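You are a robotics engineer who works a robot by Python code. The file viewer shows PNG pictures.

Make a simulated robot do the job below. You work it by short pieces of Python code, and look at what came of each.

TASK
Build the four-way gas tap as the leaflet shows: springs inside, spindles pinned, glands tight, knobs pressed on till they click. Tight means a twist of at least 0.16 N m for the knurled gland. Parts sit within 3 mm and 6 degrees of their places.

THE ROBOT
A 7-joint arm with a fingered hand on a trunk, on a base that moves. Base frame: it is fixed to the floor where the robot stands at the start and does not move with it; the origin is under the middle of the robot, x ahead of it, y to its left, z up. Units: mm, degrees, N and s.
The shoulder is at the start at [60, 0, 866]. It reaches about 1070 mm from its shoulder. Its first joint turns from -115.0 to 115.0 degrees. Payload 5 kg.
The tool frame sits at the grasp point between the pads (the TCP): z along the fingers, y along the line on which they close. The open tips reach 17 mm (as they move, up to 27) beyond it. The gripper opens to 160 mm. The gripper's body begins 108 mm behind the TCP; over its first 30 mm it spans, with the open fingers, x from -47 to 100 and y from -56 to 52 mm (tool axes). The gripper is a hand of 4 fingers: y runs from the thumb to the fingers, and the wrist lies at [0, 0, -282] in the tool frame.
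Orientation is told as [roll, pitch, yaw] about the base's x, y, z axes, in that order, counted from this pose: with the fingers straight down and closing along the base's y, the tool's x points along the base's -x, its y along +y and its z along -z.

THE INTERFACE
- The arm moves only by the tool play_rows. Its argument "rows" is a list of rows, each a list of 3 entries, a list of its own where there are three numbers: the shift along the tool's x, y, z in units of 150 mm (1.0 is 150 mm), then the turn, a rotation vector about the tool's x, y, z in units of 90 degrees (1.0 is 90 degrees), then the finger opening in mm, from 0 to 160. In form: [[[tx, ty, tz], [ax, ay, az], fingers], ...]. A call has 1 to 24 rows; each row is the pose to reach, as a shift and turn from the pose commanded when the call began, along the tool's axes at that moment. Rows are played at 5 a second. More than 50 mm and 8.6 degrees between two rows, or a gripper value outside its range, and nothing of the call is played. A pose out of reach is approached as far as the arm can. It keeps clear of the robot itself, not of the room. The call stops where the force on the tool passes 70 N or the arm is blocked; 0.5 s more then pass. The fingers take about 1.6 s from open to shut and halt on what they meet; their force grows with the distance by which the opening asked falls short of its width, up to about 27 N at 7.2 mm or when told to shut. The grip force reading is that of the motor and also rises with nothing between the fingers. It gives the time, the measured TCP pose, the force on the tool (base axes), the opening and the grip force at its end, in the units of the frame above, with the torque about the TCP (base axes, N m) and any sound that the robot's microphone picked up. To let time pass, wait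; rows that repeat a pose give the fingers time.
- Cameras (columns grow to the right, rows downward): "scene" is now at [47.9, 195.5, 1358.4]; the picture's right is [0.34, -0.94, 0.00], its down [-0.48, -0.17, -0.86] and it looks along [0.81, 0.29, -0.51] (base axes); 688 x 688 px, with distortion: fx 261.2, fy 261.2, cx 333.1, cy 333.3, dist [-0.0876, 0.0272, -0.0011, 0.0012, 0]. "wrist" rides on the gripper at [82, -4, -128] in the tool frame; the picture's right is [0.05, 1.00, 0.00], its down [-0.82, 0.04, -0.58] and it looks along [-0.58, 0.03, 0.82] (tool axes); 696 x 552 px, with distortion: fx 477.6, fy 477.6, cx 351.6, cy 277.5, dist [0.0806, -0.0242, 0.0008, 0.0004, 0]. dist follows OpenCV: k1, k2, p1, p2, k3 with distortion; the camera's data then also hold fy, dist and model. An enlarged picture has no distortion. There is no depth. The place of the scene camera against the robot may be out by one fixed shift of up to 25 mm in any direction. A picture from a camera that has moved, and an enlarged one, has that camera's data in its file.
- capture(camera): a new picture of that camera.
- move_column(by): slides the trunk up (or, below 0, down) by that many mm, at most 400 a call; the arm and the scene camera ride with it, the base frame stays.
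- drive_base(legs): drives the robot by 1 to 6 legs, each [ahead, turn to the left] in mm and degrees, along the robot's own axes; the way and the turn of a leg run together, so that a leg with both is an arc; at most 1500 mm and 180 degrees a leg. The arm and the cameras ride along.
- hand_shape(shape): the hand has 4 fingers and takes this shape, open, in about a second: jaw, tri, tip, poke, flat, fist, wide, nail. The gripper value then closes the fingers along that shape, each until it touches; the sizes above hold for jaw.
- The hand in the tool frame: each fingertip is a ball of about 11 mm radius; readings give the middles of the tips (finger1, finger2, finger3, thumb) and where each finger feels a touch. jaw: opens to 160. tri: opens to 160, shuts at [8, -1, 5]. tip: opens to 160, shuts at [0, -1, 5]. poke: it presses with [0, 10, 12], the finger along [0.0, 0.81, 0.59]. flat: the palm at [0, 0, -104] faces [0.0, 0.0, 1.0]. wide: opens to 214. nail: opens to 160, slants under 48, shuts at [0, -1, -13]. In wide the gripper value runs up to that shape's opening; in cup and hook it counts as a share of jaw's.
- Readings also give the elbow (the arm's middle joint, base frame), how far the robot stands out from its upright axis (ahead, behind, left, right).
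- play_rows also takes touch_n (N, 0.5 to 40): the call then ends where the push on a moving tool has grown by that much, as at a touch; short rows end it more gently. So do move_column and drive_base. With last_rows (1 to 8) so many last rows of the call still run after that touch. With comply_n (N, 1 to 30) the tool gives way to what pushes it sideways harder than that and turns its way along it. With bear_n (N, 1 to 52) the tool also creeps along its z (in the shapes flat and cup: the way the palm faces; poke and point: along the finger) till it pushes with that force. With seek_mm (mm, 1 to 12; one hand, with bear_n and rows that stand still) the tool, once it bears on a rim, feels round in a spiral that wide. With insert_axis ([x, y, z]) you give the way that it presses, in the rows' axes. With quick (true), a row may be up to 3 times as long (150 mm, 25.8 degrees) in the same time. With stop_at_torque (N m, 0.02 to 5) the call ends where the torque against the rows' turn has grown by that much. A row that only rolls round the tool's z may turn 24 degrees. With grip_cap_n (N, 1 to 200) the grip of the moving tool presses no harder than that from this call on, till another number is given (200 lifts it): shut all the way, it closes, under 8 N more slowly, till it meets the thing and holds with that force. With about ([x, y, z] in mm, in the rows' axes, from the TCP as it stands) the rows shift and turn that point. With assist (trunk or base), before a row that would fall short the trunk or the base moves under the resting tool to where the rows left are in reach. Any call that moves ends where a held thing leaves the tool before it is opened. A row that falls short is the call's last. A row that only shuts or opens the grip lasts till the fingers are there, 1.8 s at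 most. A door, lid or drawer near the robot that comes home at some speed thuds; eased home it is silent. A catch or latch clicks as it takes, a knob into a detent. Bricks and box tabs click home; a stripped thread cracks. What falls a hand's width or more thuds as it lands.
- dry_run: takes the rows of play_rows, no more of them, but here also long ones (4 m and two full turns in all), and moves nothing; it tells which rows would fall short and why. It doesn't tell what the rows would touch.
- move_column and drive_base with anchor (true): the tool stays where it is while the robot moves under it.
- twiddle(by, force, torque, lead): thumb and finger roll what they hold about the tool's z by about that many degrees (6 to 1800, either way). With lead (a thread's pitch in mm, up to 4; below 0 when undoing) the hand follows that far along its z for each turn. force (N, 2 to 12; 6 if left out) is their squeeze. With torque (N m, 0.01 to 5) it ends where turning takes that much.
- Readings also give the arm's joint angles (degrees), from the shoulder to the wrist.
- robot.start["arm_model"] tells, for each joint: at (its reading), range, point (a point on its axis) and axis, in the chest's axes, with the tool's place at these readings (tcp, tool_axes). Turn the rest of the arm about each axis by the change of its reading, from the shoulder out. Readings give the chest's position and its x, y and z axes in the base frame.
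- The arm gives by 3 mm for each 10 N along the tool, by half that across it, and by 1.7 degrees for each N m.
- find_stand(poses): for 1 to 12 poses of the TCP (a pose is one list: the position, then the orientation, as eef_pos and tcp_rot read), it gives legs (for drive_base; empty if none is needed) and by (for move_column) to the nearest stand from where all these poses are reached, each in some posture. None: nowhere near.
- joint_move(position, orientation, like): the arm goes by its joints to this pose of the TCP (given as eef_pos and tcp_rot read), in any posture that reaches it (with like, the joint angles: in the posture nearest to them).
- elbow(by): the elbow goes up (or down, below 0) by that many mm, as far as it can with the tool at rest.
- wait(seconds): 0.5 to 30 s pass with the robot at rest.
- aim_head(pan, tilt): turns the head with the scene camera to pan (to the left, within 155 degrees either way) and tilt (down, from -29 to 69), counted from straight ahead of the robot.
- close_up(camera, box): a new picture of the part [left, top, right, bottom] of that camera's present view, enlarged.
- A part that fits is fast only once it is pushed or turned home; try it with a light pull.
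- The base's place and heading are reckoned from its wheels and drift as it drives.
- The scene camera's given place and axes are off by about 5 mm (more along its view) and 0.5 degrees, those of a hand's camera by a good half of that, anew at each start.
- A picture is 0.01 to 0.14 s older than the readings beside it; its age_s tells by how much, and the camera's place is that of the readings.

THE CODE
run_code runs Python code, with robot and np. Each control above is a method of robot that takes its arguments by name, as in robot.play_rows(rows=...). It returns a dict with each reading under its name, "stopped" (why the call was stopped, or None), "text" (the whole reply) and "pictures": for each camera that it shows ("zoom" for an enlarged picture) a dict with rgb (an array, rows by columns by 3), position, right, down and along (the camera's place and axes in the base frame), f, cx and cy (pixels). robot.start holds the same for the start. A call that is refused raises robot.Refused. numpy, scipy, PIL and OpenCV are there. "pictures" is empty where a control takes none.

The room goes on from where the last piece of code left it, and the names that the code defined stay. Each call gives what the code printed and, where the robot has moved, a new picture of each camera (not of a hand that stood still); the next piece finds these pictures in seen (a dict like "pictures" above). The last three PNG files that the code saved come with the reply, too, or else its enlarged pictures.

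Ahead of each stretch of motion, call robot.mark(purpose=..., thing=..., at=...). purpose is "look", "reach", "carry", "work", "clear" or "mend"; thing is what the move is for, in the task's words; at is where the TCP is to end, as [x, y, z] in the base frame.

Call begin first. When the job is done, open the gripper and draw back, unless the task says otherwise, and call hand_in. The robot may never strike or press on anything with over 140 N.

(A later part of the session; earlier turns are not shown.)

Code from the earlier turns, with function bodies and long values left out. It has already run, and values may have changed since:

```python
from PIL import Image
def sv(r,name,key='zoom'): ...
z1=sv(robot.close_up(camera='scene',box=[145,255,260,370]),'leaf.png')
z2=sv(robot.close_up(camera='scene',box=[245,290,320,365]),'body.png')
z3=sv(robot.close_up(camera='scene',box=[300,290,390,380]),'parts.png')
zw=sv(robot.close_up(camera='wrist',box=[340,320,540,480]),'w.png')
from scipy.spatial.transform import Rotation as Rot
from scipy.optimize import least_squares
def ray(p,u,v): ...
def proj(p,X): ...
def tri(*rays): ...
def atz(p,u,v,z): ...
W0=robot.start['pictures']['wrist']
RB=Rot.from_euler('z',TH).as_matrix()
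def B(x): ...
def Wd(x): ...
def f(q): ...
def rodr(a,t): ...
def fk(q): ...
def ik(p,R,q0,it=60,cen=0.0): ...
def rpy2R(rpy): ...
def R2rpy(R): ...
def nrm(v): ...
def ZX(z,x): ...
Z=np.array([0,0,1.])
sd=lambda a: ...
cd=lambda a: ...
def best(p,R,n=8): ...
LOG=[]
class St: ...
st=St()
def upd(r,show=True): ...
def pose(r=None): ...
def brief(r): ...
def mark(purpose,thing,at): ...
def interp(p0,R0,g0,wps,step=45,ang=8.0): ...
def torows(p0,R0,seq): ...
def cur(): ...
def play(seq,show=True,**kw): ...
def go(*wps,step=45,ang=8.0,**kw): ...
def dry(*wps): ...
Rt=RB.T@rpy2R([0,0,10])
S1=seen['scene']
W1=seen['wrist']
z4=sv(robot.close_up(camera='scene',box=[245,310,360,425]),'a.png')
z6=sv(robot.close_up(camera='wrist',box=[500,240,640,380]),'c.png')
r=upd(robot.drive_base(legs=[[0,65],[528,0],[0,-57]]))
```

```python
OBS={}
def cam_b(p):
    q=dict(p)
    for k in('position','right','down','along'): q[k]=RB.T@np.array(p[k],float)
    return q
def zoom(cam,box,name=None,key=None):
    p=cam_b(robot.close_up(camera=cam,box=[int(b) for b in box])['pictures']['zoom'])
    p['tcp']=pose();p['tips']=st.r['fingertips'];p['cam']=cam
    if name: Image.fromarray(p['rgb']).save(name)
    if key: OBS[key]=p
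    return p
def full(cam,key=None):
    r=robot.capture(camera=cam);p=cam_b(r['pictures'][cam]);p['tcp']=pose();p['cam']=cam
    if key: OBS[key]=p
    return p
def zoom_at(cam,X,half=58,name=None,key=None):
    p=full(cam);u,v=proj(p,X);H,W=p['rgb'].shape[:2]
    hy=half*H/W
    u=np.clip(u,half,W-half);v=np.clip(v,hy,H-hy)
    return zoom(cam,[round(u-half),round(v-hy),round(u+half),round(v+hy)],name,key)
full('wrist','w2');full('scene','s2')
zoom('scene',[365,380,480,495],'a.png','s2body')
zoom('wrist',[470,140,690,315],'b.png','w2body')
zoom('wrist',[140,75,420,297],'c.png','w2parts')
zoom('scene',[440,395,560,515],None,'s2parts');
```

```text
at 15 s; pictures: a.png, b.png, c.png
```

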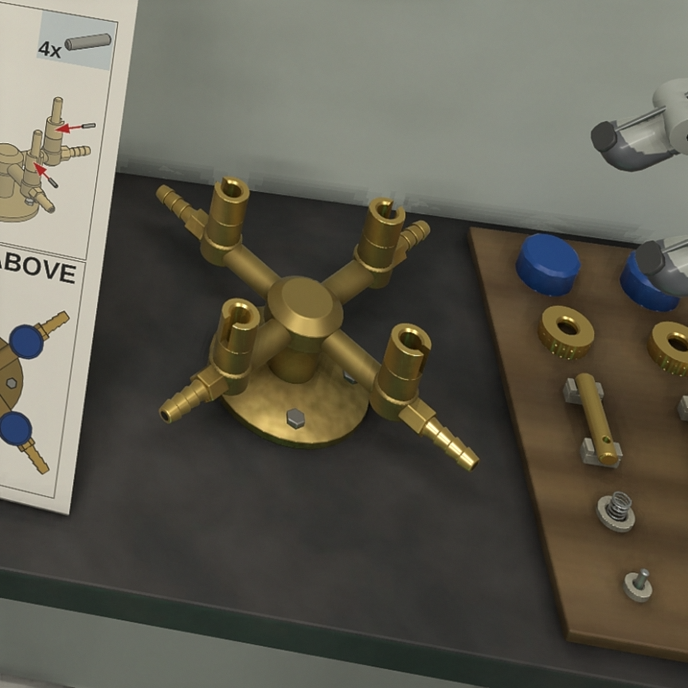

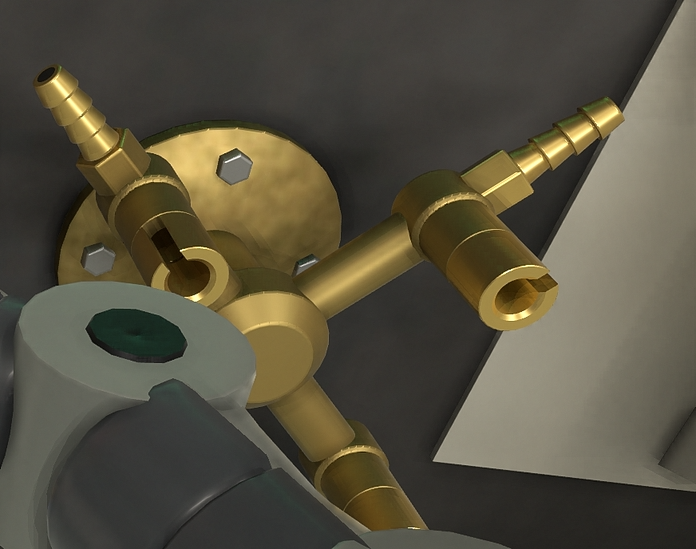

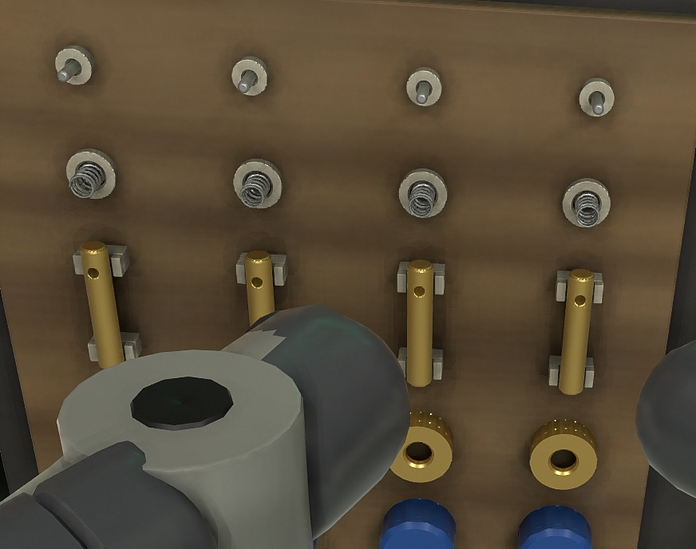

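```python
def addold(key,p,cam,tcp):
    q=cam_b(p);q['cam']=cam;q['tcp']=tcp;q['old']=True;OBS[key]=q
tc0=pose(robot.start);tc1=pose(LOG[1])
addold('z3',z3,'scene',tc0);addold('zw',zw,'wrist',tc0);addold('z4',z4,'scene',tc1);addold('z6',z6,'wrist',tc1);addold('z2',z2,'scene',tc0)
PX={ 'spr1':{'w2parts':(587,213),'s2body':(620,499),'zw':(544,184),'z4':(466,413),'z3':(165,389)},
 'spr2':{'w2parts':(420,205),'zw':(391,211),'z4':(551,414),'z3':(285,391)},
 'spr3':{'w2parts':(253,196),'zw':(240,239),'z4':(636,416),'z3':(406,393)},
 'spr4':{'w2parts':(82,186),'zw':(94,266),'z3':(527,395)},
 'pin1':{'w2parts':(596,110),'s2body':(645,573),'zw':(536,117),'z4':(463,448),'z3':(158,429)},
 'pin2':{'w2parts':(421,99),'zw':(377,146),'z4':(550,450),'z3':(283,431)},
 'pin3':{'w2parts':(244,88),'zw':(221,175),'z4':(638,452),'z3':(409,434)},
 'pin4':{'w2parts':(63,76),'zw':(70,204),'z3':(535,436)},
 'gl1':{'w2parts':(563,461),'s2body':(567,327),'zw':(567,352),'z4':(476,320),'z3':(179,286)},
 'FL':{'w2body':(518,297),'s2body':(239,312),'z4':(178,302),'z2':(213,275)},
 'FR':{'w2body':(188,277),'s2body':(411,337),'z4':(300,305),'z6':(307,275)},
 'RL':{'s2body':(232,188),'z4':(205,235),'z2':(259,186)},
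 'RR':{'s2body':(387,209),'z4':(319,236),'z6':(312,431)},
 'nozFR':{'w2body':(45,75),'z6':(177,157),'z4':(345,388),'z2':(495,418)},
 'boltF':{'w2body':(235,168),'z6':(337,138),'z4':(252,395),'s2body':(295,417),'z2':(339,450)},
 'leafFoot':{'w2body':(433,461),'z4':(147,310),'z2':(166,338)},
}
def corr(p,x):
    q=dict(p);pos=np.array(p['position']);Rc=np.stack([p['right'],p['down'],p['along']],1)
    Uu,_,Vt=np.linalg.svd(Rc);Rc=Uu@Vt
    if p['cam']=='wrist':
        pos=pos+p['tcp'][1]@x[0:3];Rc=Rc@Rot.from_rotvec(np.radians(x[3:6])).as_matrix()
    else:
        pos=pos+Rc@x[6:9];Rc=Rc@Rot.from_rotvec(np.radians(x[9:12])).as_matrix()
    if p.get('old'):
        Rd=Rot.from_euler('z',x[14],degrees=True).as_matrix();c=np.array([1000,300,0.])
        pos=Rd@(pos-c)+c+np.array([x[12],x[13],0]);Rc=Rd@Rc
    q['position']=pos;q['right'],q['down'],q['along']=Rc.T
    return q
def pj(p,X):
    X=np.atleast_2d(X)-p['position'];zc=X@p['along']
    return np.stack([p['cx']+p['f']*(X@p['right'])/zc,p['cy']+p['f']*(X@p['down'])/zc],1).squeeze()
PRI=np.array([2.5,2.5,2.5,.25,.25,.25,12,12,12,.4,.4,.4,15,15,1.5])
def bundle(PX,extra=None,show=True):
    names=list(PX);keys=sorted({k for n in names for k in PX[n]})
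    X0=np.array([tri(*[ray(OBS[k],*uv) for k,uv in PX[n].items()])[0] for n in names])
    def res(v):
        x=v[:15];dk=v[15:15+6*len(keys)].reshape(-1,6);X=v[15+6*len(keys):].reshape(-1,3)
        cams={}
        for k,d in zip(keys,dk):
            c=corr(OBS[k],x);Rd=Rot.from_rotvec(np.radians(d[3:])).as_matrix();c['position']=c['position']+d[:3]
            for a in('right','down','along'):c[a]=Rd@c[a]
            cams[k]=c
        out=[x/PRI,(dk/np.array([.25,.25,.25,.05,.05,.05])).ravel()]
        for n,P in zip(names,X):
            for k,uv in PX[n].items(): out.append((pj(cams[k],P)-uv)/1.2)
        if extra: out.append(extra(x,dict(zip(names,X))))
        return np.concatenate(out)
    r=least_squares(res,np.r_[np.zeros(15+6*len(keys)),X0.ravel()],loss='soft_l1')
    cov=np.linalg.inv(r.jac.T@r.jac);sg=np.sqrt(np.diag(cov));o=15+6*len(keys)
    X=dict(zip(names,r.x[o:].reshape(-1,3)))
    if show:
        print('cal',r.x[:15],'\nsig',sg[:15],'cost',r.cost,len(r.fun))
        for i,n in enumerate(names):print(n,X[n],sg[o+3*i:o+3*i+3])
    return r.x[:15],X
CAL,PTS=bundle(PX)
```

```text
cal [-0.41  0.02 -0.4  -0.02 -0.02  0.27  6.44 10.41  4.71  0.46 -0.05 -0.09  0.54  4.95  0.08] 
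sig [2.48 2.44 2.52 0.17 0.19 0.2  4.15 5.04 3.4  0.28 0.21 0.15 2.46 1.86 0.2 ] cost 14.176146393703752 189
spr1 [973.59 244.28 799.99] [2.99 2.88 3.38]
spr2 [973.49 181.97 800.21] [3.   2.81 3.42]
spr3 [973.77 119.61 800.17] [3.07 2.78 3.48]
spr4 [973.35  57.24 800.83] [3.17 2.8  3.56]
pin1 [933.66 244.   801.63] [2.9  2.85 3.36]
pin2 [933.81 182.01 801.42] [2.92 2.78 3.4 ]
pin3 [933.82 119.51 801.19] [2.98 2.75 3.46]
pin4 [933.13  57.13 802.12] [3.07 2.78 3.53]
gl1 [1085.94  244.33  798.13] [3.11 2.99 3.39]
FL [991.58 453.17 881.02] [2.76 3.13 3.07]
FR [991.15 364.67 880.85] [2.74 2.99 3.17]
RL [1078.39  452.95  881.89] [3.11 3.16 3.25]
RR [1079.48  364.78  881.33] [3.06 3.08 3.32]
nozFR [956.45 329.42 833.69] [2.79 2.94 3.19]
boltF [1000.84  409.31  788.66] [2.9  3.14 3.23]
leafFoot [1117.72  520.93  778.89] [3.32 3.54 3.58]
at 15 s; pictures: none, as the robot has not moved
```

```python
zoom('scene',[285,350,400,465],'a.png','s2leaf')
zoom('scene',[455,270,655,470],'b.png','s2hand')
zoom('wrist',[200,150,500,388],'c.png','w2tips')
def chest(r=None):
    r=r or st.r
    return RB.T@np.array(r['chest position']),RB.T@np.array(r['chest axes']).T
def ikb(p,R,q0,cen=0.3):
    pc,Rc=chest();return ik(Rc.T@(np.array(p,float)-pc),Rc.T@R,q0,cen=cen)
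def fkb(q):
    pc,Rc=chest();p,R,pts,ax=fk(q);return pc+Rc@p,Rc@R,pc+pts@Rc.T,ax@Rc.T
print(chest(),fkb(st.r['joint angles'])[:2],pose())
for br in (1,-1):
  for yaw in (135,180,225,270,315,360):
    o=[]
    for P in ([973,150,805],[1035,409,900]):
        R=ZX(-Z,[cd(yaw),sd(yaw),0])
        sol=None
        for q7 in (-150,-50,50,150):
            q,e=ikb(P,R,[10,40,0,80,-25*br,70*br,q7],cen=0)
            if e<1 and q[5]*br>0 and (sol is None or abs(q[2])<abs(sol[2])): sol=q
        o.append(None if sol is None else sol.round())
    print(br,yaw,*o)
```

```text
(array([ 360.53,  401.1 , 1063.6 ]), array([[ 0.99,  0.16,  0.  ],
       [-0.16,  0.99,  0.  ],
       [ 0.  , -0.  ,  1.  ]])) (array([ 881.79,  216.1 , 1099.61]), array([[-1.  , -0.01,  0.  ],
       [-0.01,  1.  , -0.  ],
       [-0.  , -0.  , -1.  ]])) (array([ 883.17,  216.74, 1099.7 ]), array([[-1.  , -0.01,  0.  ],
       [-0.01,  1.  , -0.  ],
       [-0.  , -0.  , -1.  ]]))
1 135 [ 21.  42.   9.  91. -23.  55. -78.] [-18.  36. -11.  85. -12.  69. -67.]
1 180 [  13.   42.   -2.   91.  -13.   55. -129.] [ -11.   36.   -0.   85.  -19.   69. -107.]
1 225 [  19.   42.    7.   91.  -21.   55. -169.] [  -5.   36.    9.   85.  -25.   69. -148.]
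1 270 [ 17.  42.   4.  91. -18.  55. 144.] [ -7.  36.   6.  85. -23.  69. 165.]
1 315 [ 9. 42. -7. 91. -8. 55. 92.] [-15.  36.  -6.  85. -15.  69. 115.]
1 360 [ 16.  42.   2.  91. -17.  55.  53.] [ -8.  36.   4.  85. -21.  69.  75.]
-1 135 [  -7.   46.  -31.   91. -135.  -60.  108.] [ -24.   37.  -18.   85. -148.  -70.  147.]
-1 180 [  -2.   44.  -24.   91. -143.  -58.   67.] [ -32.   40.  -32.   85. -137.  -72.   96.]
-1 225 [  -6.   46.  -29.   91. -138.  -59.   19.] [ -23.   37.  -18.   85. -149.  -70.   58.]
-1 270 [ 39.  48.  35.  91. 164. -61.  15.] [ -30.   39.  -28.   85. -141.  -71.    8.]
-1 315 [  -4.   45.  -26.   91. -140.  -58.  -70.] [ -23.   37.  -18.   85. -148.  -70.  -33.]
-1 360 [ 39.  48.  35.  91. 164. -61. -75.] [ -27.   38.  -24.   85. -144.  -71.  -80.]
at 15 s; pictures: a.png, b.png, c.png
```

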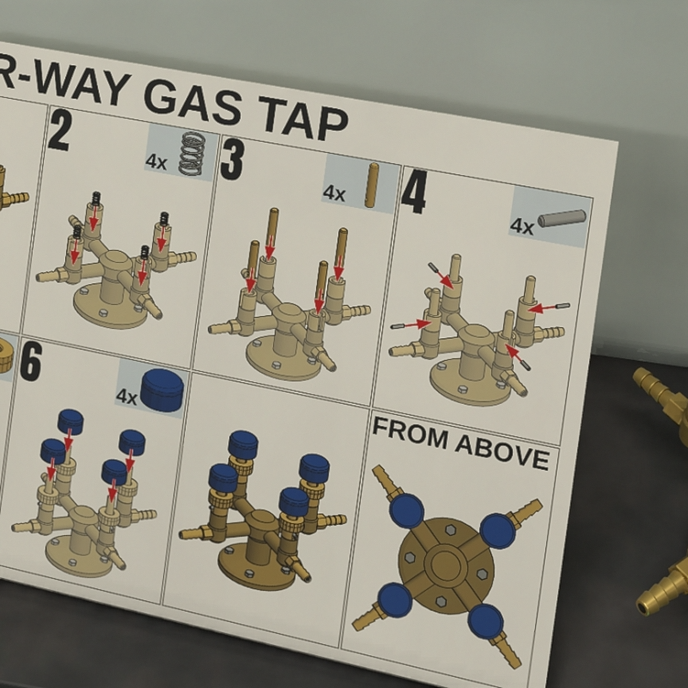

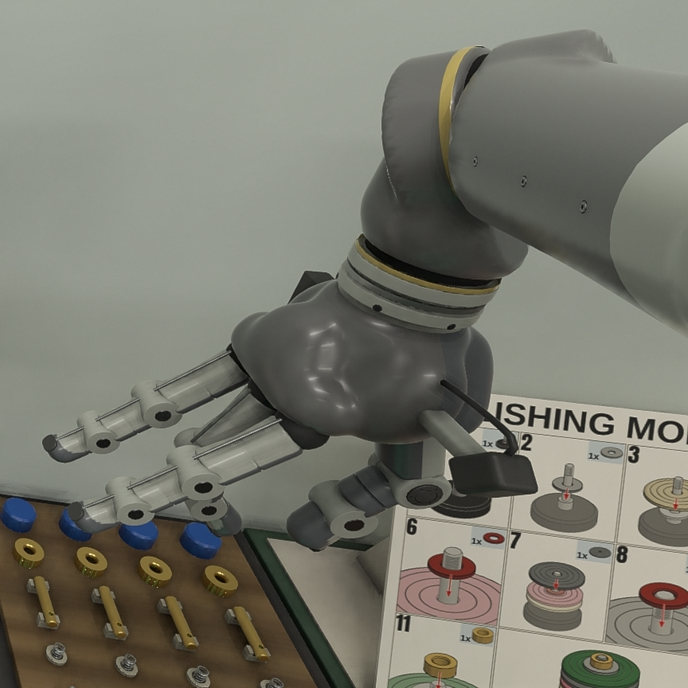

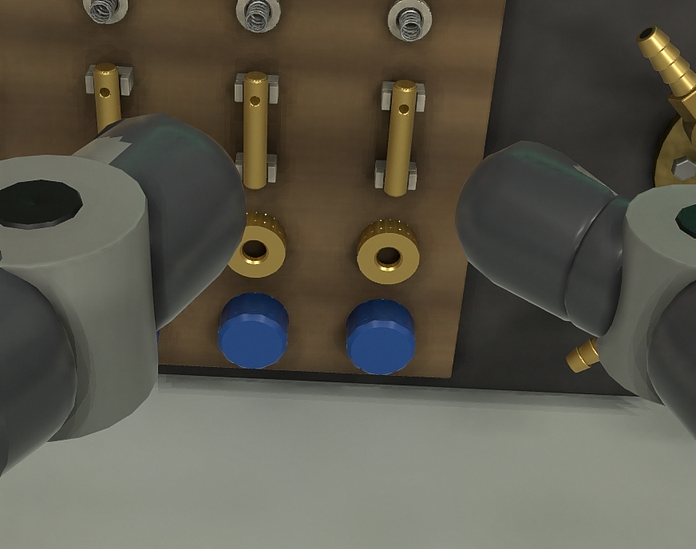

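```python
from PIL import ImageDraw
def circ(c,n,r,k=60):
    n=nrm(n);a=nrm(np.cross(n,[.3,.5,.81]));b=np.cross(n,a);t=np.linspace(0,2*np.pi,k)
    return np.array(c)+r*(np.outer(np.cos(t),a)+np.outer(np.sin(t),b))
def sph(cam,c,r):
    d=np.array(c)-cam['position'];L=np.linalg.norm(d);return circ(np.array(c)-d*(r/L)**2,d,r*np.sqrt(1-(r/L)**2))
def overlay(p,curves,name,cal=True,sc=1,crop=None,col=(255,0,0)):
    c=corr(p,CAL) if cal else p
    im=Image.fromarray(p['rgb']);o=np.zeros(2)
    if crop: im=im.crop(crop);o=np.array(crop[:2])
    im=im.resize((int(im.width*sc),int(im.height*sc)),Image.LANCZOS);d=ImageDraw.Draw(im)
    for cv in curves:
        if callable(cv): cv=cv(c)
        uv=(np.atleast_2d(pj(c,cv))-o+.5)*sc-.5
        if len(uv)==1:
            x,y=uv[0];d.line([x-4,y,x+4,y],fill=col);d.line([x,y-4,x,y+4],fill=col)
        else: d.line([tuple(a) for a in uv],fill=col)
    im.save(name)
p=OBS['w2tips'];P,R=p['tcp'];print(p['f'],p['tips'])
overlay(p,[lambda c:sph(c,P+R@np.array(p['tips'][1]),11),lambda c:sph(c,P+R@np.array(p['tips'][3]),12.5),P+R@np.array(p['tips'][1]),P+R@np.array(p['tips'][3])],'a.png',sc=1.5)
p=OBS['s2hand']
box=lambda a,b:[np.array([[a[0],a[1],z],[b[0],a[1],z],[b[0],b[1],z],[a[0],b[1],z],[a[0],a[1],z]])@R.T+P for z in (a[2],b[2])]
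overlay(p,[(lambda c,t=t:sph(c,P+R@np.array(t),11)) for t in p['tips']]+box([-47,-56,-138],[47,52,-108])+[P+R@np.array([82,-4,-128]),P+R@np.array([0,0,-282]),np.array([P,P+R@np.array([0,0,-282])])],'b.png',sc=1.5)
print(B(tri(ray(cam_b(z1),630,125),ray(OBS['s2leaf'],618,141))[0]@RB.T))
c1=cam_b(z1);c1.update(cam='scene',old=True);c4=corr(OBS['z4'],CAL)
print(tri(ray(corr(c1,CAL),630,125),ray(corr(OBS['s2leaf'],CAL),618,141),ray(c4,81,50)))
print(tri(ray(corr(c1,CAL),610,561),ray(corr(OBS['s2body'],CAL),69,514),ray(c4,62,469)))
```

```text
1107.5 [[30.3, 123.7, -14.2], [-0.5, 25.2, 6.6], [-30.4, 123.1, -13.2], [-0.1, -27.9, 4.0]]
[1076.74  526.91 1043.86]
(array([1072.27,  523.3 , 1042.88]), [0.4012723438293632, 0.20505227637024379, 0.3671693422753245])
(array([924.27, 533.54, 780.08]), [0.6667263182752514, 0.19619498962481738, 0.8298947900801623])
at 15 s; pictures: a.png, b.png
```

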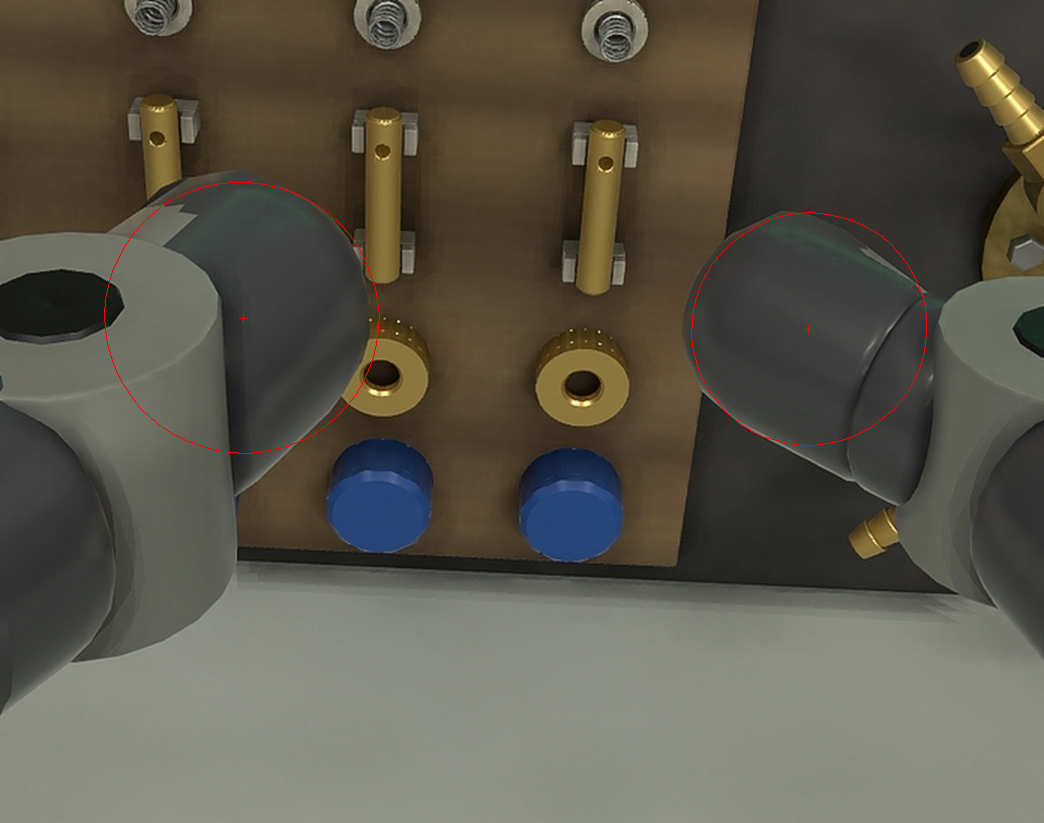

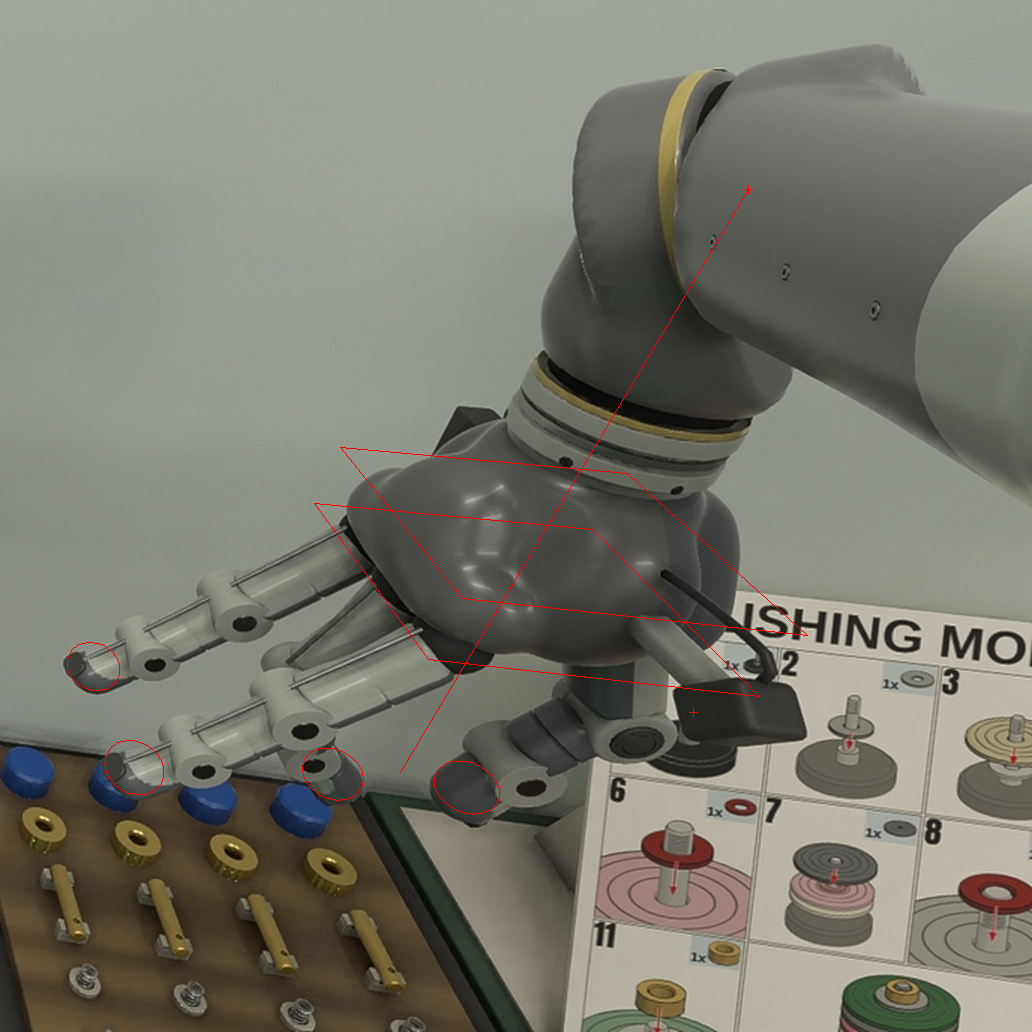

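```python
PO=np.array([0,-0.7,5.2]);PR=Rot.from_euler('x',3.5,degrees=True).as_matrix()
def T(P,Rp,g,*a):
    R=Rp@PR.T;return (np.array(P,float)-R@PO,R,g)+a
def pinch(pr=None):
    p,R=pr or pose();return p+R@PO,R@PR
def DOWN(yaw): return ZX(-Z,[cd(yaw),sd(yaw),0])
mark('reach','spring',[973.5,244.3,802])
go(T([900,220,1080],DOWN(90),30),T([930,230,1020],DOWN(0),26),T([973.5,244.3,860],DOWN(-75),24),ang=8.4)
print(st.r['joint angles'],pinch())
full('wrist','w3')
zoom_at('wrist',[973.5,244.3,795],58,'a.png','w3spr')
zoom('wrist',[150,100,560,425],'b.png','w3mid');
```

```text
t=22.4 p=[972.8  243.07 865.8 ] z=[-0.06 -0.01 -1.  ] x=[ 0.26 -0.97 -0.  ] F=[-0.07  0.44 -0.2 ] M=[-0.01 -0.01  0.04] w=24.6 gf=0.0 stop=None
   | joints allow a turn about the tool's z of: [140.0, -330.0]
[-16.9, 38.4, -30.1, 93.2, 1.3, 67.0, 118.1] (array([973.16, 243.17, 860.57]), array([[ 0.26, -0.97, -0.  ],
       [-0.97, -0.26,  0.  ],
       [-0.  ,  0.  , -1.  ]]))
at 22 s; pictures: scene, wrist, a.png, b.png
```

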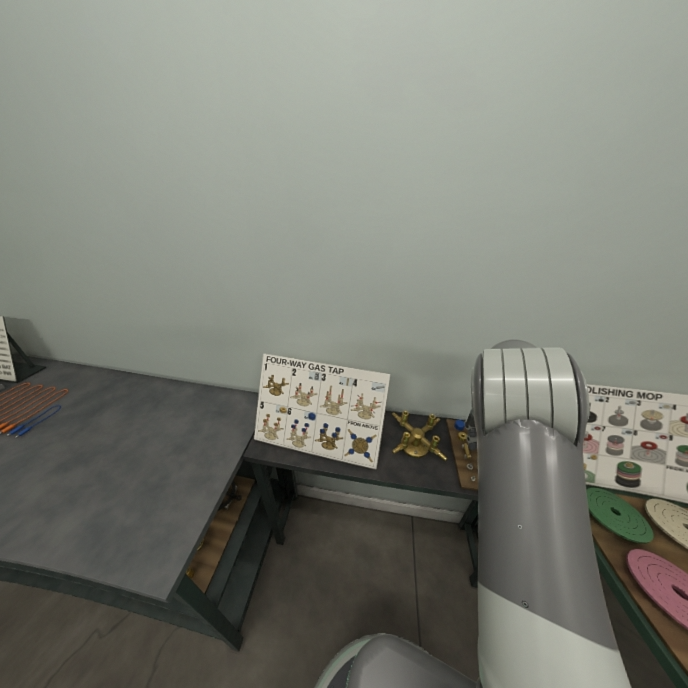

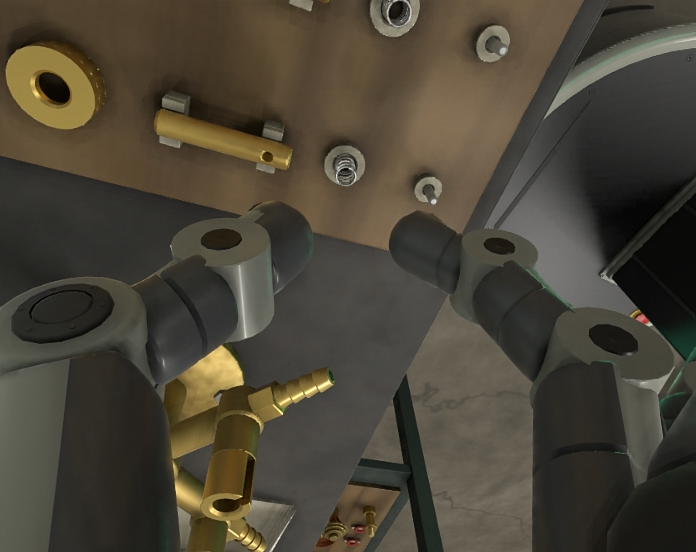

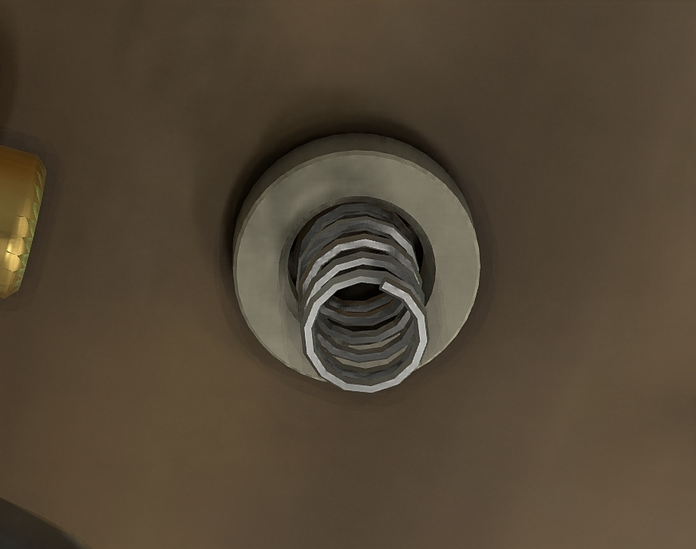

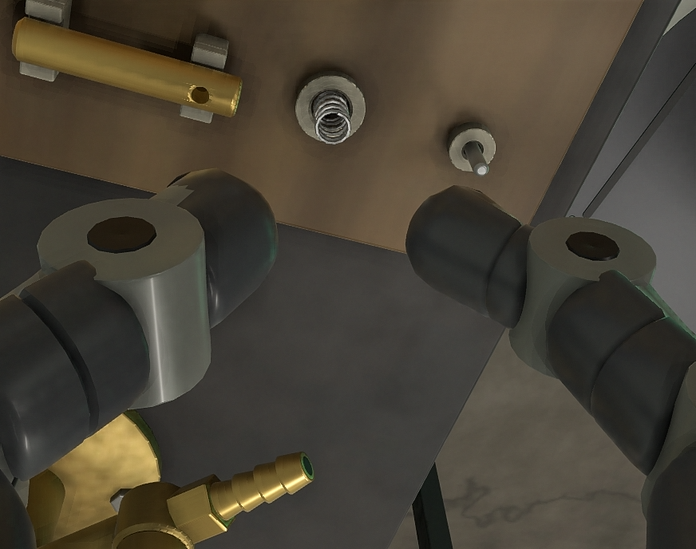

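```python
zoom('wrist',[372,140,488,232],'a.png','w3pin')
zoom('wrist',[140,70,310,204],'b.png','w3spn')
zoom('wrist',[150,360,370,535],'c.png','w3tow')
zoom('wrist',[0,30,140,141],None,'w3gl');
zoom('wrist',[360,0,520,127],None,'w3c2');
```

```text
at 22 s; pictures: a.png, b.png, c.png
```

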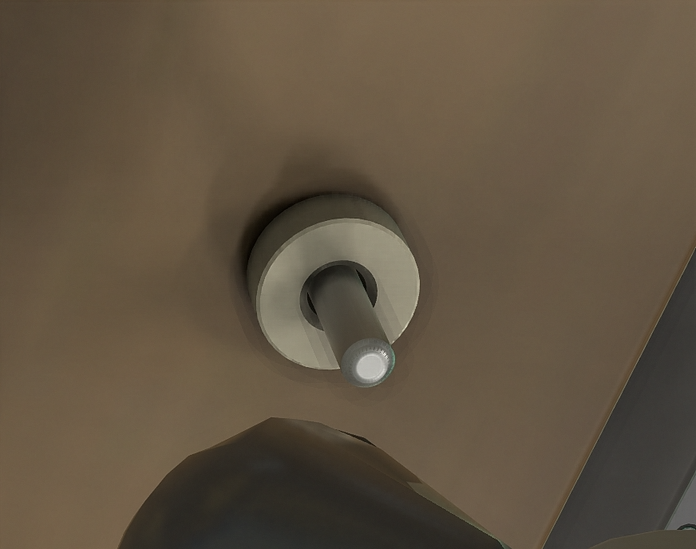

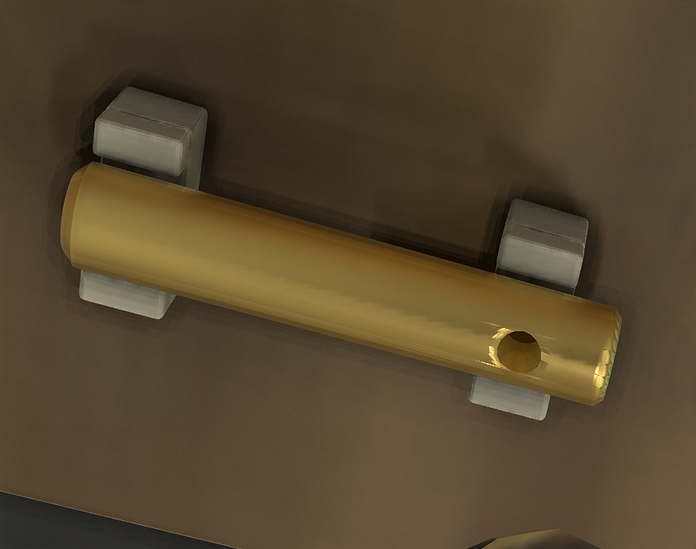

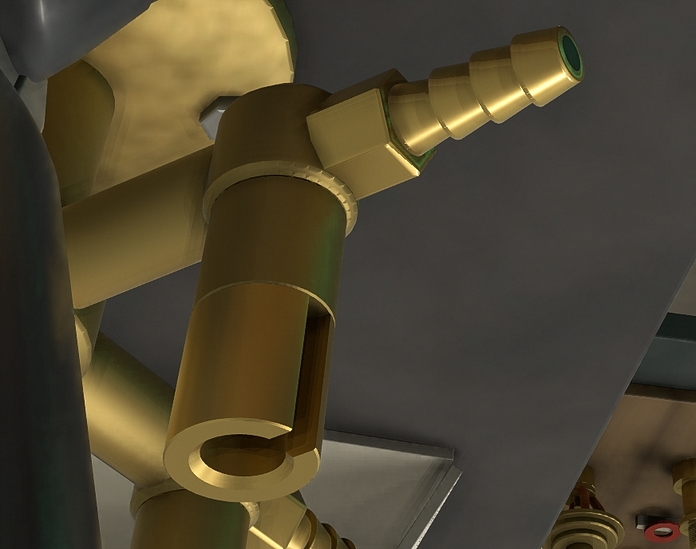

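```python
PX['spr1']['w3spr']=(365,333);PX['pin1']['w3pin']=(370,365);PX['FR']['w3tow']=(242,460);PX['nozFR']['w3tow']=(570,53)
PX['hole1']={'w3spn':(519,352),'w2parts':(581,301),'s2body':(606,439),'zw':(555,245)}
PX['cup1']={'w3spr':(357,270),'w2parts':(586,202)}
PX['sock1']={'w3pin':(338,294),'w2parts':(596,97)}
CAL,PTS=bundle(PX)
def Z_(k,u,v,z): return atz(corr(OBS[k],CAL),u,v,z)
def dist_(k,a,b,z): return np.linalg.norm(Z_(k,*a,z)-Z_(k,*b,z))
zs=PTS['spr1'][2];print('spring d',dist_('w3spr',(303,333),(427,333),zs),'cup d',dist_('w3spr',(233,265),(481,272),PTS['cup1'][2]))
print('pin d',dist_('w3pin',(342,368),(395,355),PTS['pin1'][2]-.6),'sock',dist_('w3pin',(257,305),(420,283),PTS['sock1'][2]))
zh=PTS['hole1'][2];print('hole',dist_('w3spn',(497,352),(541,352),zh))
for z in (zh-4.2,): print('spindle ends',Z_('w3spn',72,212,z),Z_('w3spn',612,357,z),'d',dist_('w3spn',(350,232),(326,330),z))
zt=PTS['FR'][2];print('tower d',dist_('w3tow',(164,456),(320,465),zt),'chamfer',dist_('w3tow',(189,459),(294,464),zt),'bore',dist_('w3tow',(200,455),(285,458),zt-1))
print('slot',Z_('w3tow',291,429,zt),Z_('w3tow',319,451,zt))
print('cradle',[Z_('w3spn',*a,zh-4) for a in [(96,118),(184,138),(80,298),(163,319),(505,233),(585,255),(469,402),(545,420)]])
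```

```text
cal [ 0.03  1.11 -0.34  0.08 -0.07  0.32  5.34  7.06  5.12  0.24 -0.02 -0.07  2.64  5.4   0.09] 
sig [0.99 0.96 2.5  0.15 0.18 0.2  3.02 4.27 2.55 0.23 0.21 0.15 1.67 1.64 0.19] cost 18.238615842436943 237
spr1 [971.33 245.   802.37] [0.56 0.6  2.82]
spr2 [971.06 183.   802.67] [1.04 0.63 2.96]
spr3 [971.27 121.03 802.64] [1.17 0.71 3.02]
spr4 [970.77  59.09 803.31] [1.35 0.88 3.09]
pin1 [931.2 244.8 804.6] [0.58 0.55 2.76]
pin2 [931.63 183.07 803.96] [0.93 0.59 2.93]
pin3 [931.58 120.98 803.75] [1.05 0.67 2.98]
pin4 [930.81  59.03 804.7 ] [1.22 0.87 3.05]
gl1 [1083.21  244.93  800.04] [1.22 0.9  3.02]
FL [990.27 453.19 882.17] [1.14 1.05 2.8 ]
FR [990.15 365.11 882.18] [0.73 0.77 2.63]
RL [1077.39  453.11  882.46] [1.82 1.15 3.  ]
RR [1078.01  365.1   882.29] [1.7  1.03 3.06]
nozFR [954.7  329.73 835.56] [0.63 0.68 2.7 ]
boltF [999.26 409.47 790.18] [1.13 0.97 2.86]
leafFoot [1116.12  520.81  779.74] [2.09 1.71 3.28]
hole1 [1004.8   244.88  805.95] [0.59 0.68 2.89]
cup1 [971.2  245.23 790.28] [0.56 0.66 3.03]
sock1 [930.98 245.07 791.82] [0.61 0.57 2.89]
spring d 8.815975126490233 cup d 18.501695052745617
pin d 3.9718959682754957 sock 12.678544142196062
hole 4.2514478633702515
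spindle ends [1047.65  244.34  801.75] [995.72 244.23 801.75] d 10.328667479584615
tower d 19.9378489503986 chamfer 13.411000910080768 bore 10.907754605318644
slot [985.38 356.92 882.18] [980.96 361.28 882.18]
cradle [array([1046.25,  234.88,  801.95]), array([1038.44,  234.44,  801.95]), array([1046.19,  252.5 ,  801.95]), array([1038.42,  252.43,  801.95]), array([1008.41,  234.87,  801.95]), array([1000.6 ,  234.81,  801.95]), array([1008.43,  252.74,  801.95]), array([1000.7 ,  252.54,  801.95])]
at 22 s; pictures: none, as the robot has not moved
```

```python
def sync(): st.cmd=None
def pp(): 
    P,R=pinch();print('pinch',P,'x',R[:,0],'z',R[:,2],'tips',st.r['fingertips'][1],st.r['fingertips'][3])
sync()
s=PTS['spr1']
go(T([s[0],s[1],806],DOWN(-75),19,20))
pp();sync()
go(T([s[0],s[1],795],DOWN(-75),19,1.5),touch_n=1.5)
pp()
zoom('wrist',[270,175,430,302],'a.png','w4');
```

```text
t=23.4 p=[969.26 245.79 812.6 ] z=[-0.06 -0.01 -1.  ] x=[ 0.26 -0.97 -0.  ] F=[-4.97  0.55  5.9 ] M=[-0.04 -0.11  0.02] w=16.1 gf=0.1 stop=None
   | touch: [-, -, -, [6.1, -23.0, 8.2]]
   | joints allow a turn about the tool's z of: [130.0, -330.0]
pinch [969.62 245.89 807.37] x [ 0.26 -0.97 -0.  ] z [-0.  0. -1.] tips [0.0, 14.8, 5.1] [-0.3, -15.0, 1.5]
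t=24.3 p=[968.52 244.45 814.3 ] z=[-0.06 -0.01 -1.  ] x=[ 0.25 -0.97 -0.  ] F=[-6.48 -0.85  5.2 ] M=[ 0.   -0.09 -0.01] w=18.1 gf=0.1 stop=stopped in row 2: the force on the tool changed by as much as was asked; the commanded pose now lies on the row's line, as far along as the tool got
   | touch: [-, -, -, [8.6, -32.5, 13.1]]
   | joints allow a turn about the tool's z of: [130.0, -330.0]
   | stopped in row 2: the force on the tool changed by as much as was asked; the commanded pose now lies on the row's line, as far along as the tool got
pinch [968.9  244.57 809.07] x [ 0.25 -0.97 -0.  ] z [ 0.  0. -1.] tips [0.1, 20.6, 6.6] [-0.1, -24.1, 5.1]
at 24 s; pictures: scene, wrist, a.png
```

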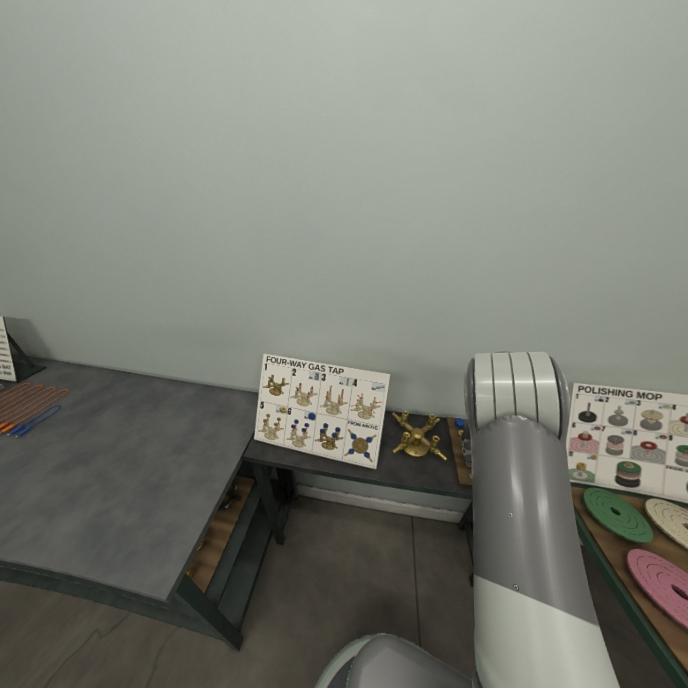

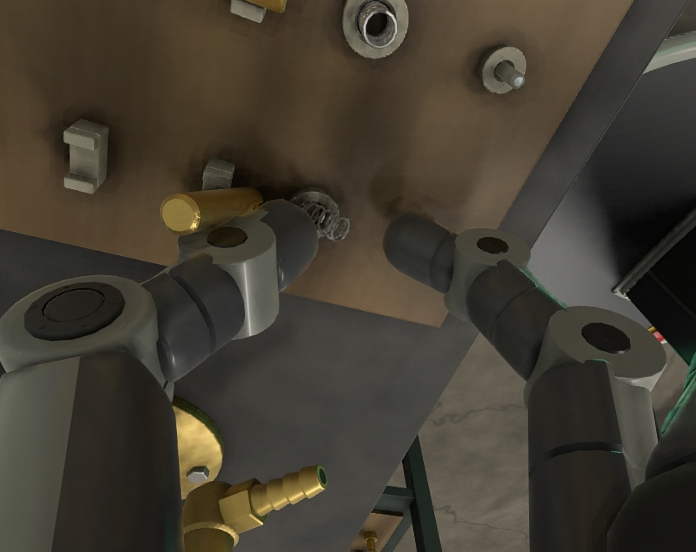

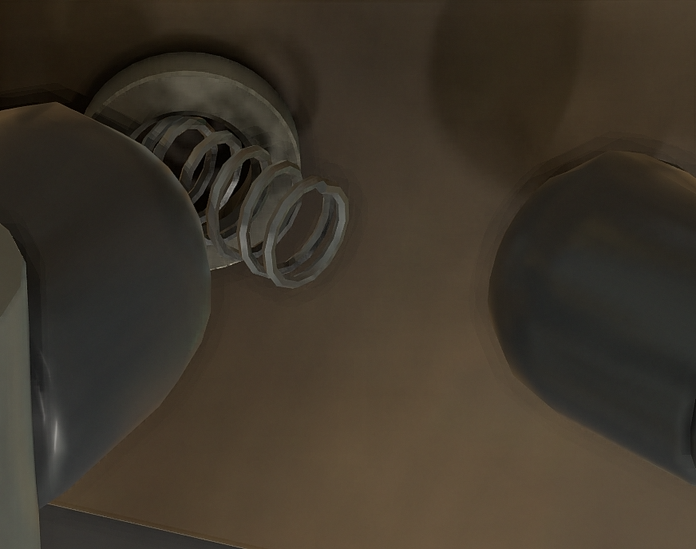

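```python
p=zoom('wrist',[40,90,400,375],'a.png','w4b')
pf=zoom('wrist',[0,0,696,552],None,'w4f')
overlay(pf,[PTS[k] for k in ('cup1','sock1','pin1','spr2','pin2','spr1','FR','nozFR')]+[np.array([1046.2,234.9,802]),np.array([1038.4,252.4,802]),np.array([1008.4,234.9,802])],'b.png',sc=1.5)
for l in LOG[-2:]: print(l['text'])
```

```text
clock: 23.4
eef_pos: [846.8, 531.8, 812.6]
tcp_rot: [3.6, -0.1, 122.8]
force: [-4.9, -1.0, 5.9]
moment: [0.0, -0.12, 0.02]
grip_width: 16.1
finger_force: 0.1
shape: tip
fingertips: [[29.4, 119.0, -10.2], [0.0, 14.8, 5.1], [-30.5, 122.1, -13.0], [-0.3, -15.0, 1.5]]
touch: [-, -, -, [6.1, -23.0, 8.2]]
joint angles: [-16.0, 42.6, -28.5, 95.1, 6.1, 60.1, 118.6]
elbow: [549.7, 603.7, 1324.2]
joints allow a turn about the tool's z of: [130.0, -330.0]
trunk travel left (down, up): [-673.0, 317.0]
robot x, y, heading: [224.3, 490.6, 8.7]
stands out: [708.0, 302.0, 345.0, 345.0]
chest position: [219.2, 491.9, 1063.1]
chest axes: [[0.9885, 0.151, 0.0006], [-0.151, 0.9885, -0.0002], [-0.0006, 0.0001, 1.0]]
head pan, tilt: [19.7, 30.9]
clock: 24.3
eef_pos: [846.5, 530.3, 814.3]
tcp_rot: [3.3, -0.2, 122.6]
force: [-5.9, -2.8, 5.2]
moment: [0.03, -0.08, -0.01]
grip_width: 18.1
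finger_force: 0.1
shape: tip
fingertips: [[30.5, 125.2, -15.1], [0.1, 20.6, 6.6], [-30.0, 124.5, -15.2], [-0.1, -24.1, 5.1]]
touch: [-, -, -, [8.6, -32.5, 13.1]]
joint angles: [-16.0, 42.2, -28.6, 95.4, 6.1, 60.0, 118.6]
elbow: [548.5, 604.4, 1325.2]
joints allow a turn about the tool's z of: [130.0, -330.0]
trunk travel left (down, up): [-673.0, 317.0]
robot x, y, heading: [224.4, 490.6, 8.7]
stands out: [706.0, 302.0, 345.0, 345.0]
chest position: [219.3, 491.7, 1063.0]
chest axes: [[0.9885, 0.1509, 0.0006], [-0.1509, 0.9885, 0.0], [-0.0006, -0.0001, 1.0]]
head pan, tilt: [19.7, 30.9]
stopped in row 2: the force on the tool changed by as much as was asked; the commanded pose now lies on the row's line, as far along as the tool got
at 25 s; pictures: a.png, b.png
```

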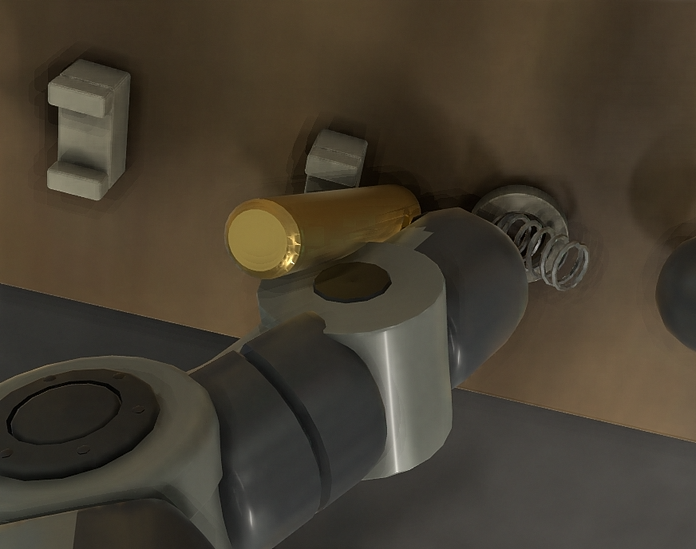

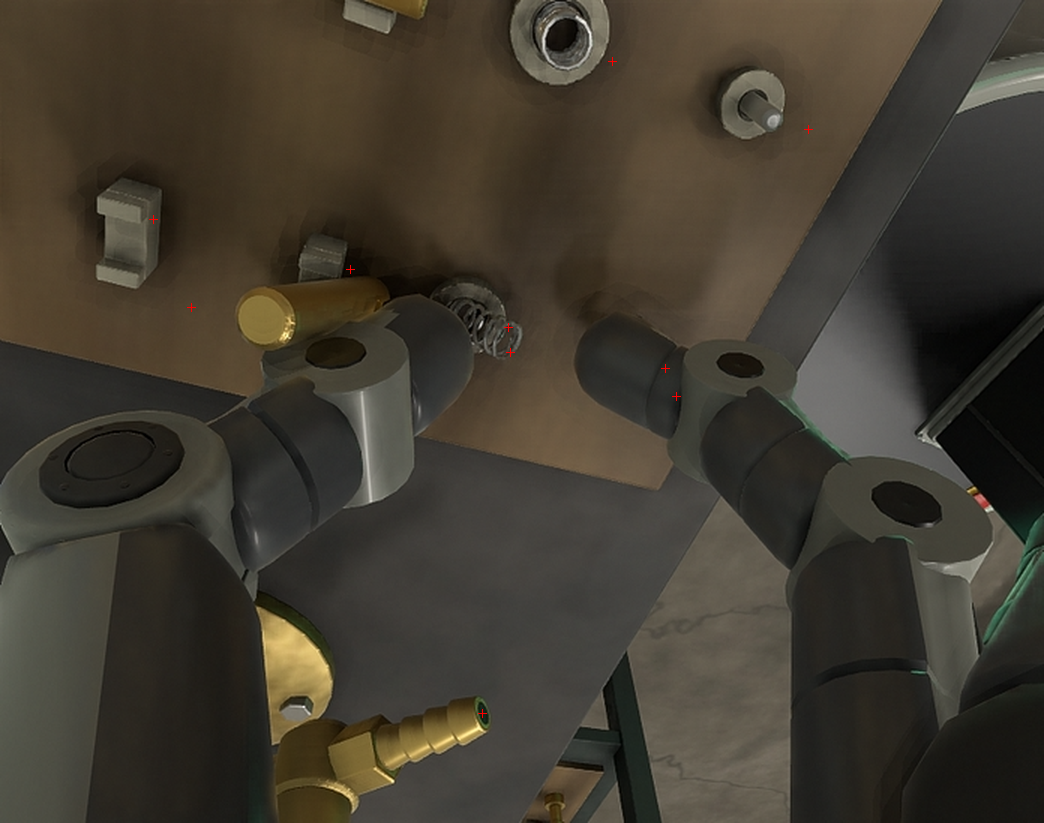

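```python
def interp(p0,R0,g0,wps,step=45,ang=8.0):
    out=[]
    for w in wps:
        p1,R1,g1=w[:3];p1=np.array(p1,float)
        s=w[3] if len(w)>3 else step
        rv=Rot.from_matrix(R0.T@R1).as_rotvec()
        n=max(1,int(np.ceil(np.linalg.norm(p1-p0)/s-1e-6)),int(np.ceil(np.degrees(np.linalg.norm(rv))/ang-1e-6)))
        for i in range(1,n+1):
            a=i/n;out.append((p0+(p1-p0)*a,R0@Rot.from_rotvec(rv*a).as_matrix(),g1))
        p0,R0,g0=p1,R1,g1
    return out
mark('mend','spindle',[969,244.6,845])
P,R=pinch()
go(T(P+[0,0,14],DOWN(-75),19,1.4),T(P+[0,0,36],DOWN(-75),19,6))
pp()
zoom('wrist',[90,50,470,351],'a.png','w5');
```

```text
t=28.1 p=[971.72 246.57 848.9 ] z=[-0.06 -0.01 -1.  ] x=[ 0.27 -0.96 -0.  ] F=[ 0.26 -0.5   0.5 ] M=[-0.01  0.01  0.02] w=19.2 gf=0.1 stop=None
   | joints allow a turn about the tool's z of: [140.0, -330.0]
pinch [972.09 246.69 843.67] x [ 0.27 -0.96 -0.  ] z [ 0.  0. -1.] tips [0.1, 20.6, 6.6] [0.4, -23.6, 4.3]
at 28 s; pictures: scene, wrist, a.png
```

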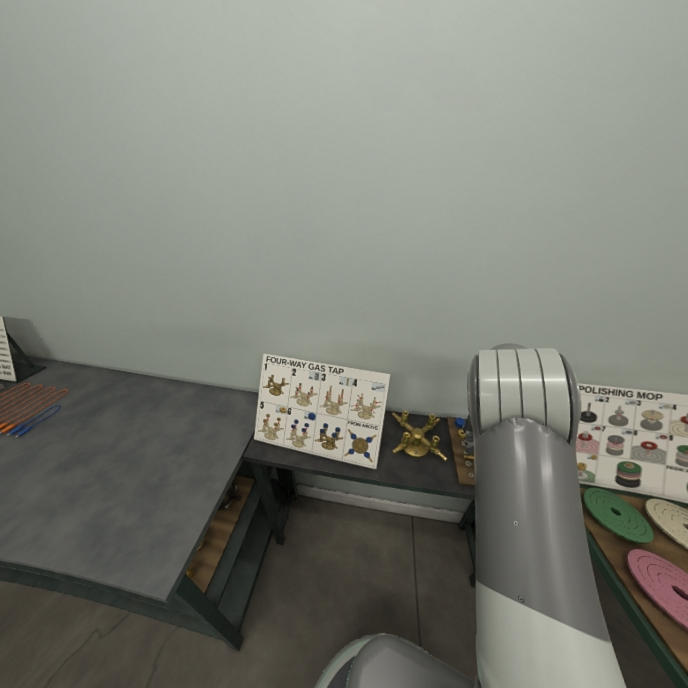

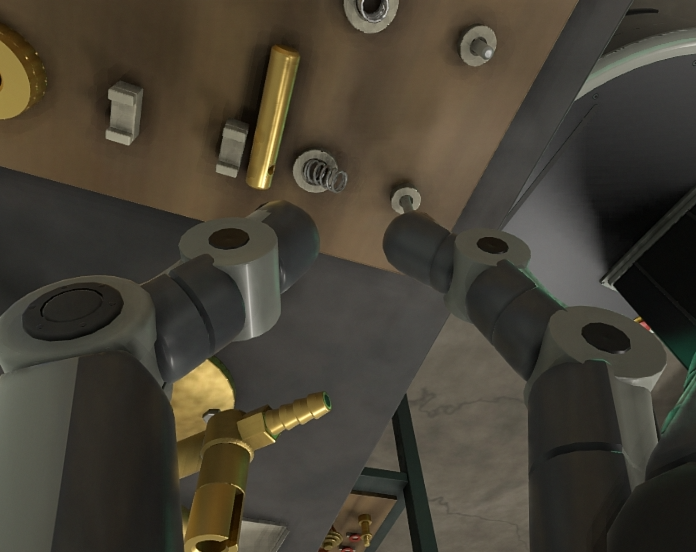

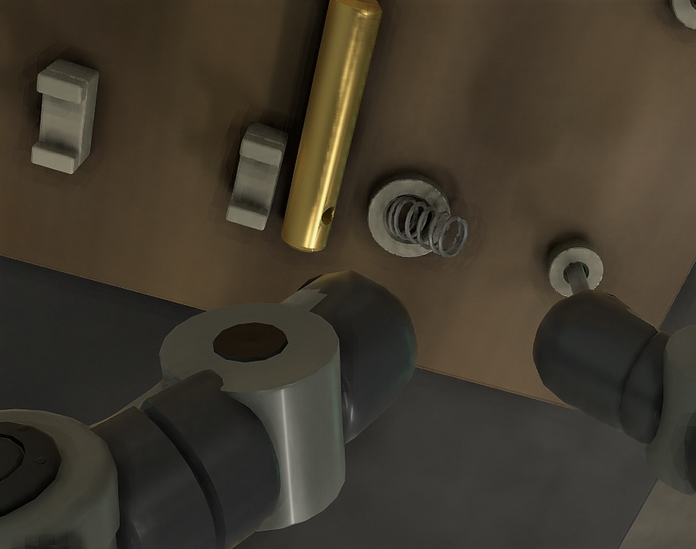

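```python
pf=full('wrist','w5f')
def intool(p,u,v,x):
    c=corr(p,CAL);P,R=p['tcp'];o,d=ray(c,u,v);o=R.T@(o-P);d=R.T@d;return o+d*(x-o[0])/d[0]
for n,uv,x in [('th dist',(229,239),13),('th dist edge',(276,246),13),('th mid',(66,311),15),('th mid edge',(156,318),14),('f dist',(492,245),11),('f dist edge',(455,243),11),('f mid',(606,338),13),('f mid edge',(549,325),12),('th far',(278,318),-13),('th nail',(262,202),3),('f nail',(415,211),3)]:
    print(n,intool(pf,*uv,x))
for n,uv,x in [('th dist',(213,238),13),('th mid',(57,313),15),('f dist',(508,247),11),('f mid',(623,341),13)]:
    print('w30',n,intool(OBS['w2'],*uv,x))
zoom('wrist',[235,35,385,200],'a.png','w5s')
zoom('wrist',[330,0,520,150],'b.png','w5c2')
zoom('wrist',[0,10,170,160],'c.png','w5g');
```

```text
th dist [ 13.   -32.58 -14.  ]
th dist edge [ 13.   -19.63 -16.7 ]
th mid [ 15.   -57.95 -48.44]
th mid edge [ 14.   -40.32 -48.75]
f dist [11.   40.97 -8.67]
f dist edge [11.   30.47 -8.26]
f mid [ 13.    54.54 -49.31]
f mid edge [ 12.    44.53 -44.53]
th far [-13.   -20.33 -15.56]
th nail [  3.   -30.7   29.17]
f nail [ 3.   23.92 26.85]
w30 th dist [ 13.   -38.93 -15.16]
w30 th mid [ 15.   -61.67 -50.51]
w30 f dist [ 11.    43.79 -10.69]
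w30 f mid [ 13.    56.56 -51.22]
at 28 s; pictures: a.png, b.png, c.png
```

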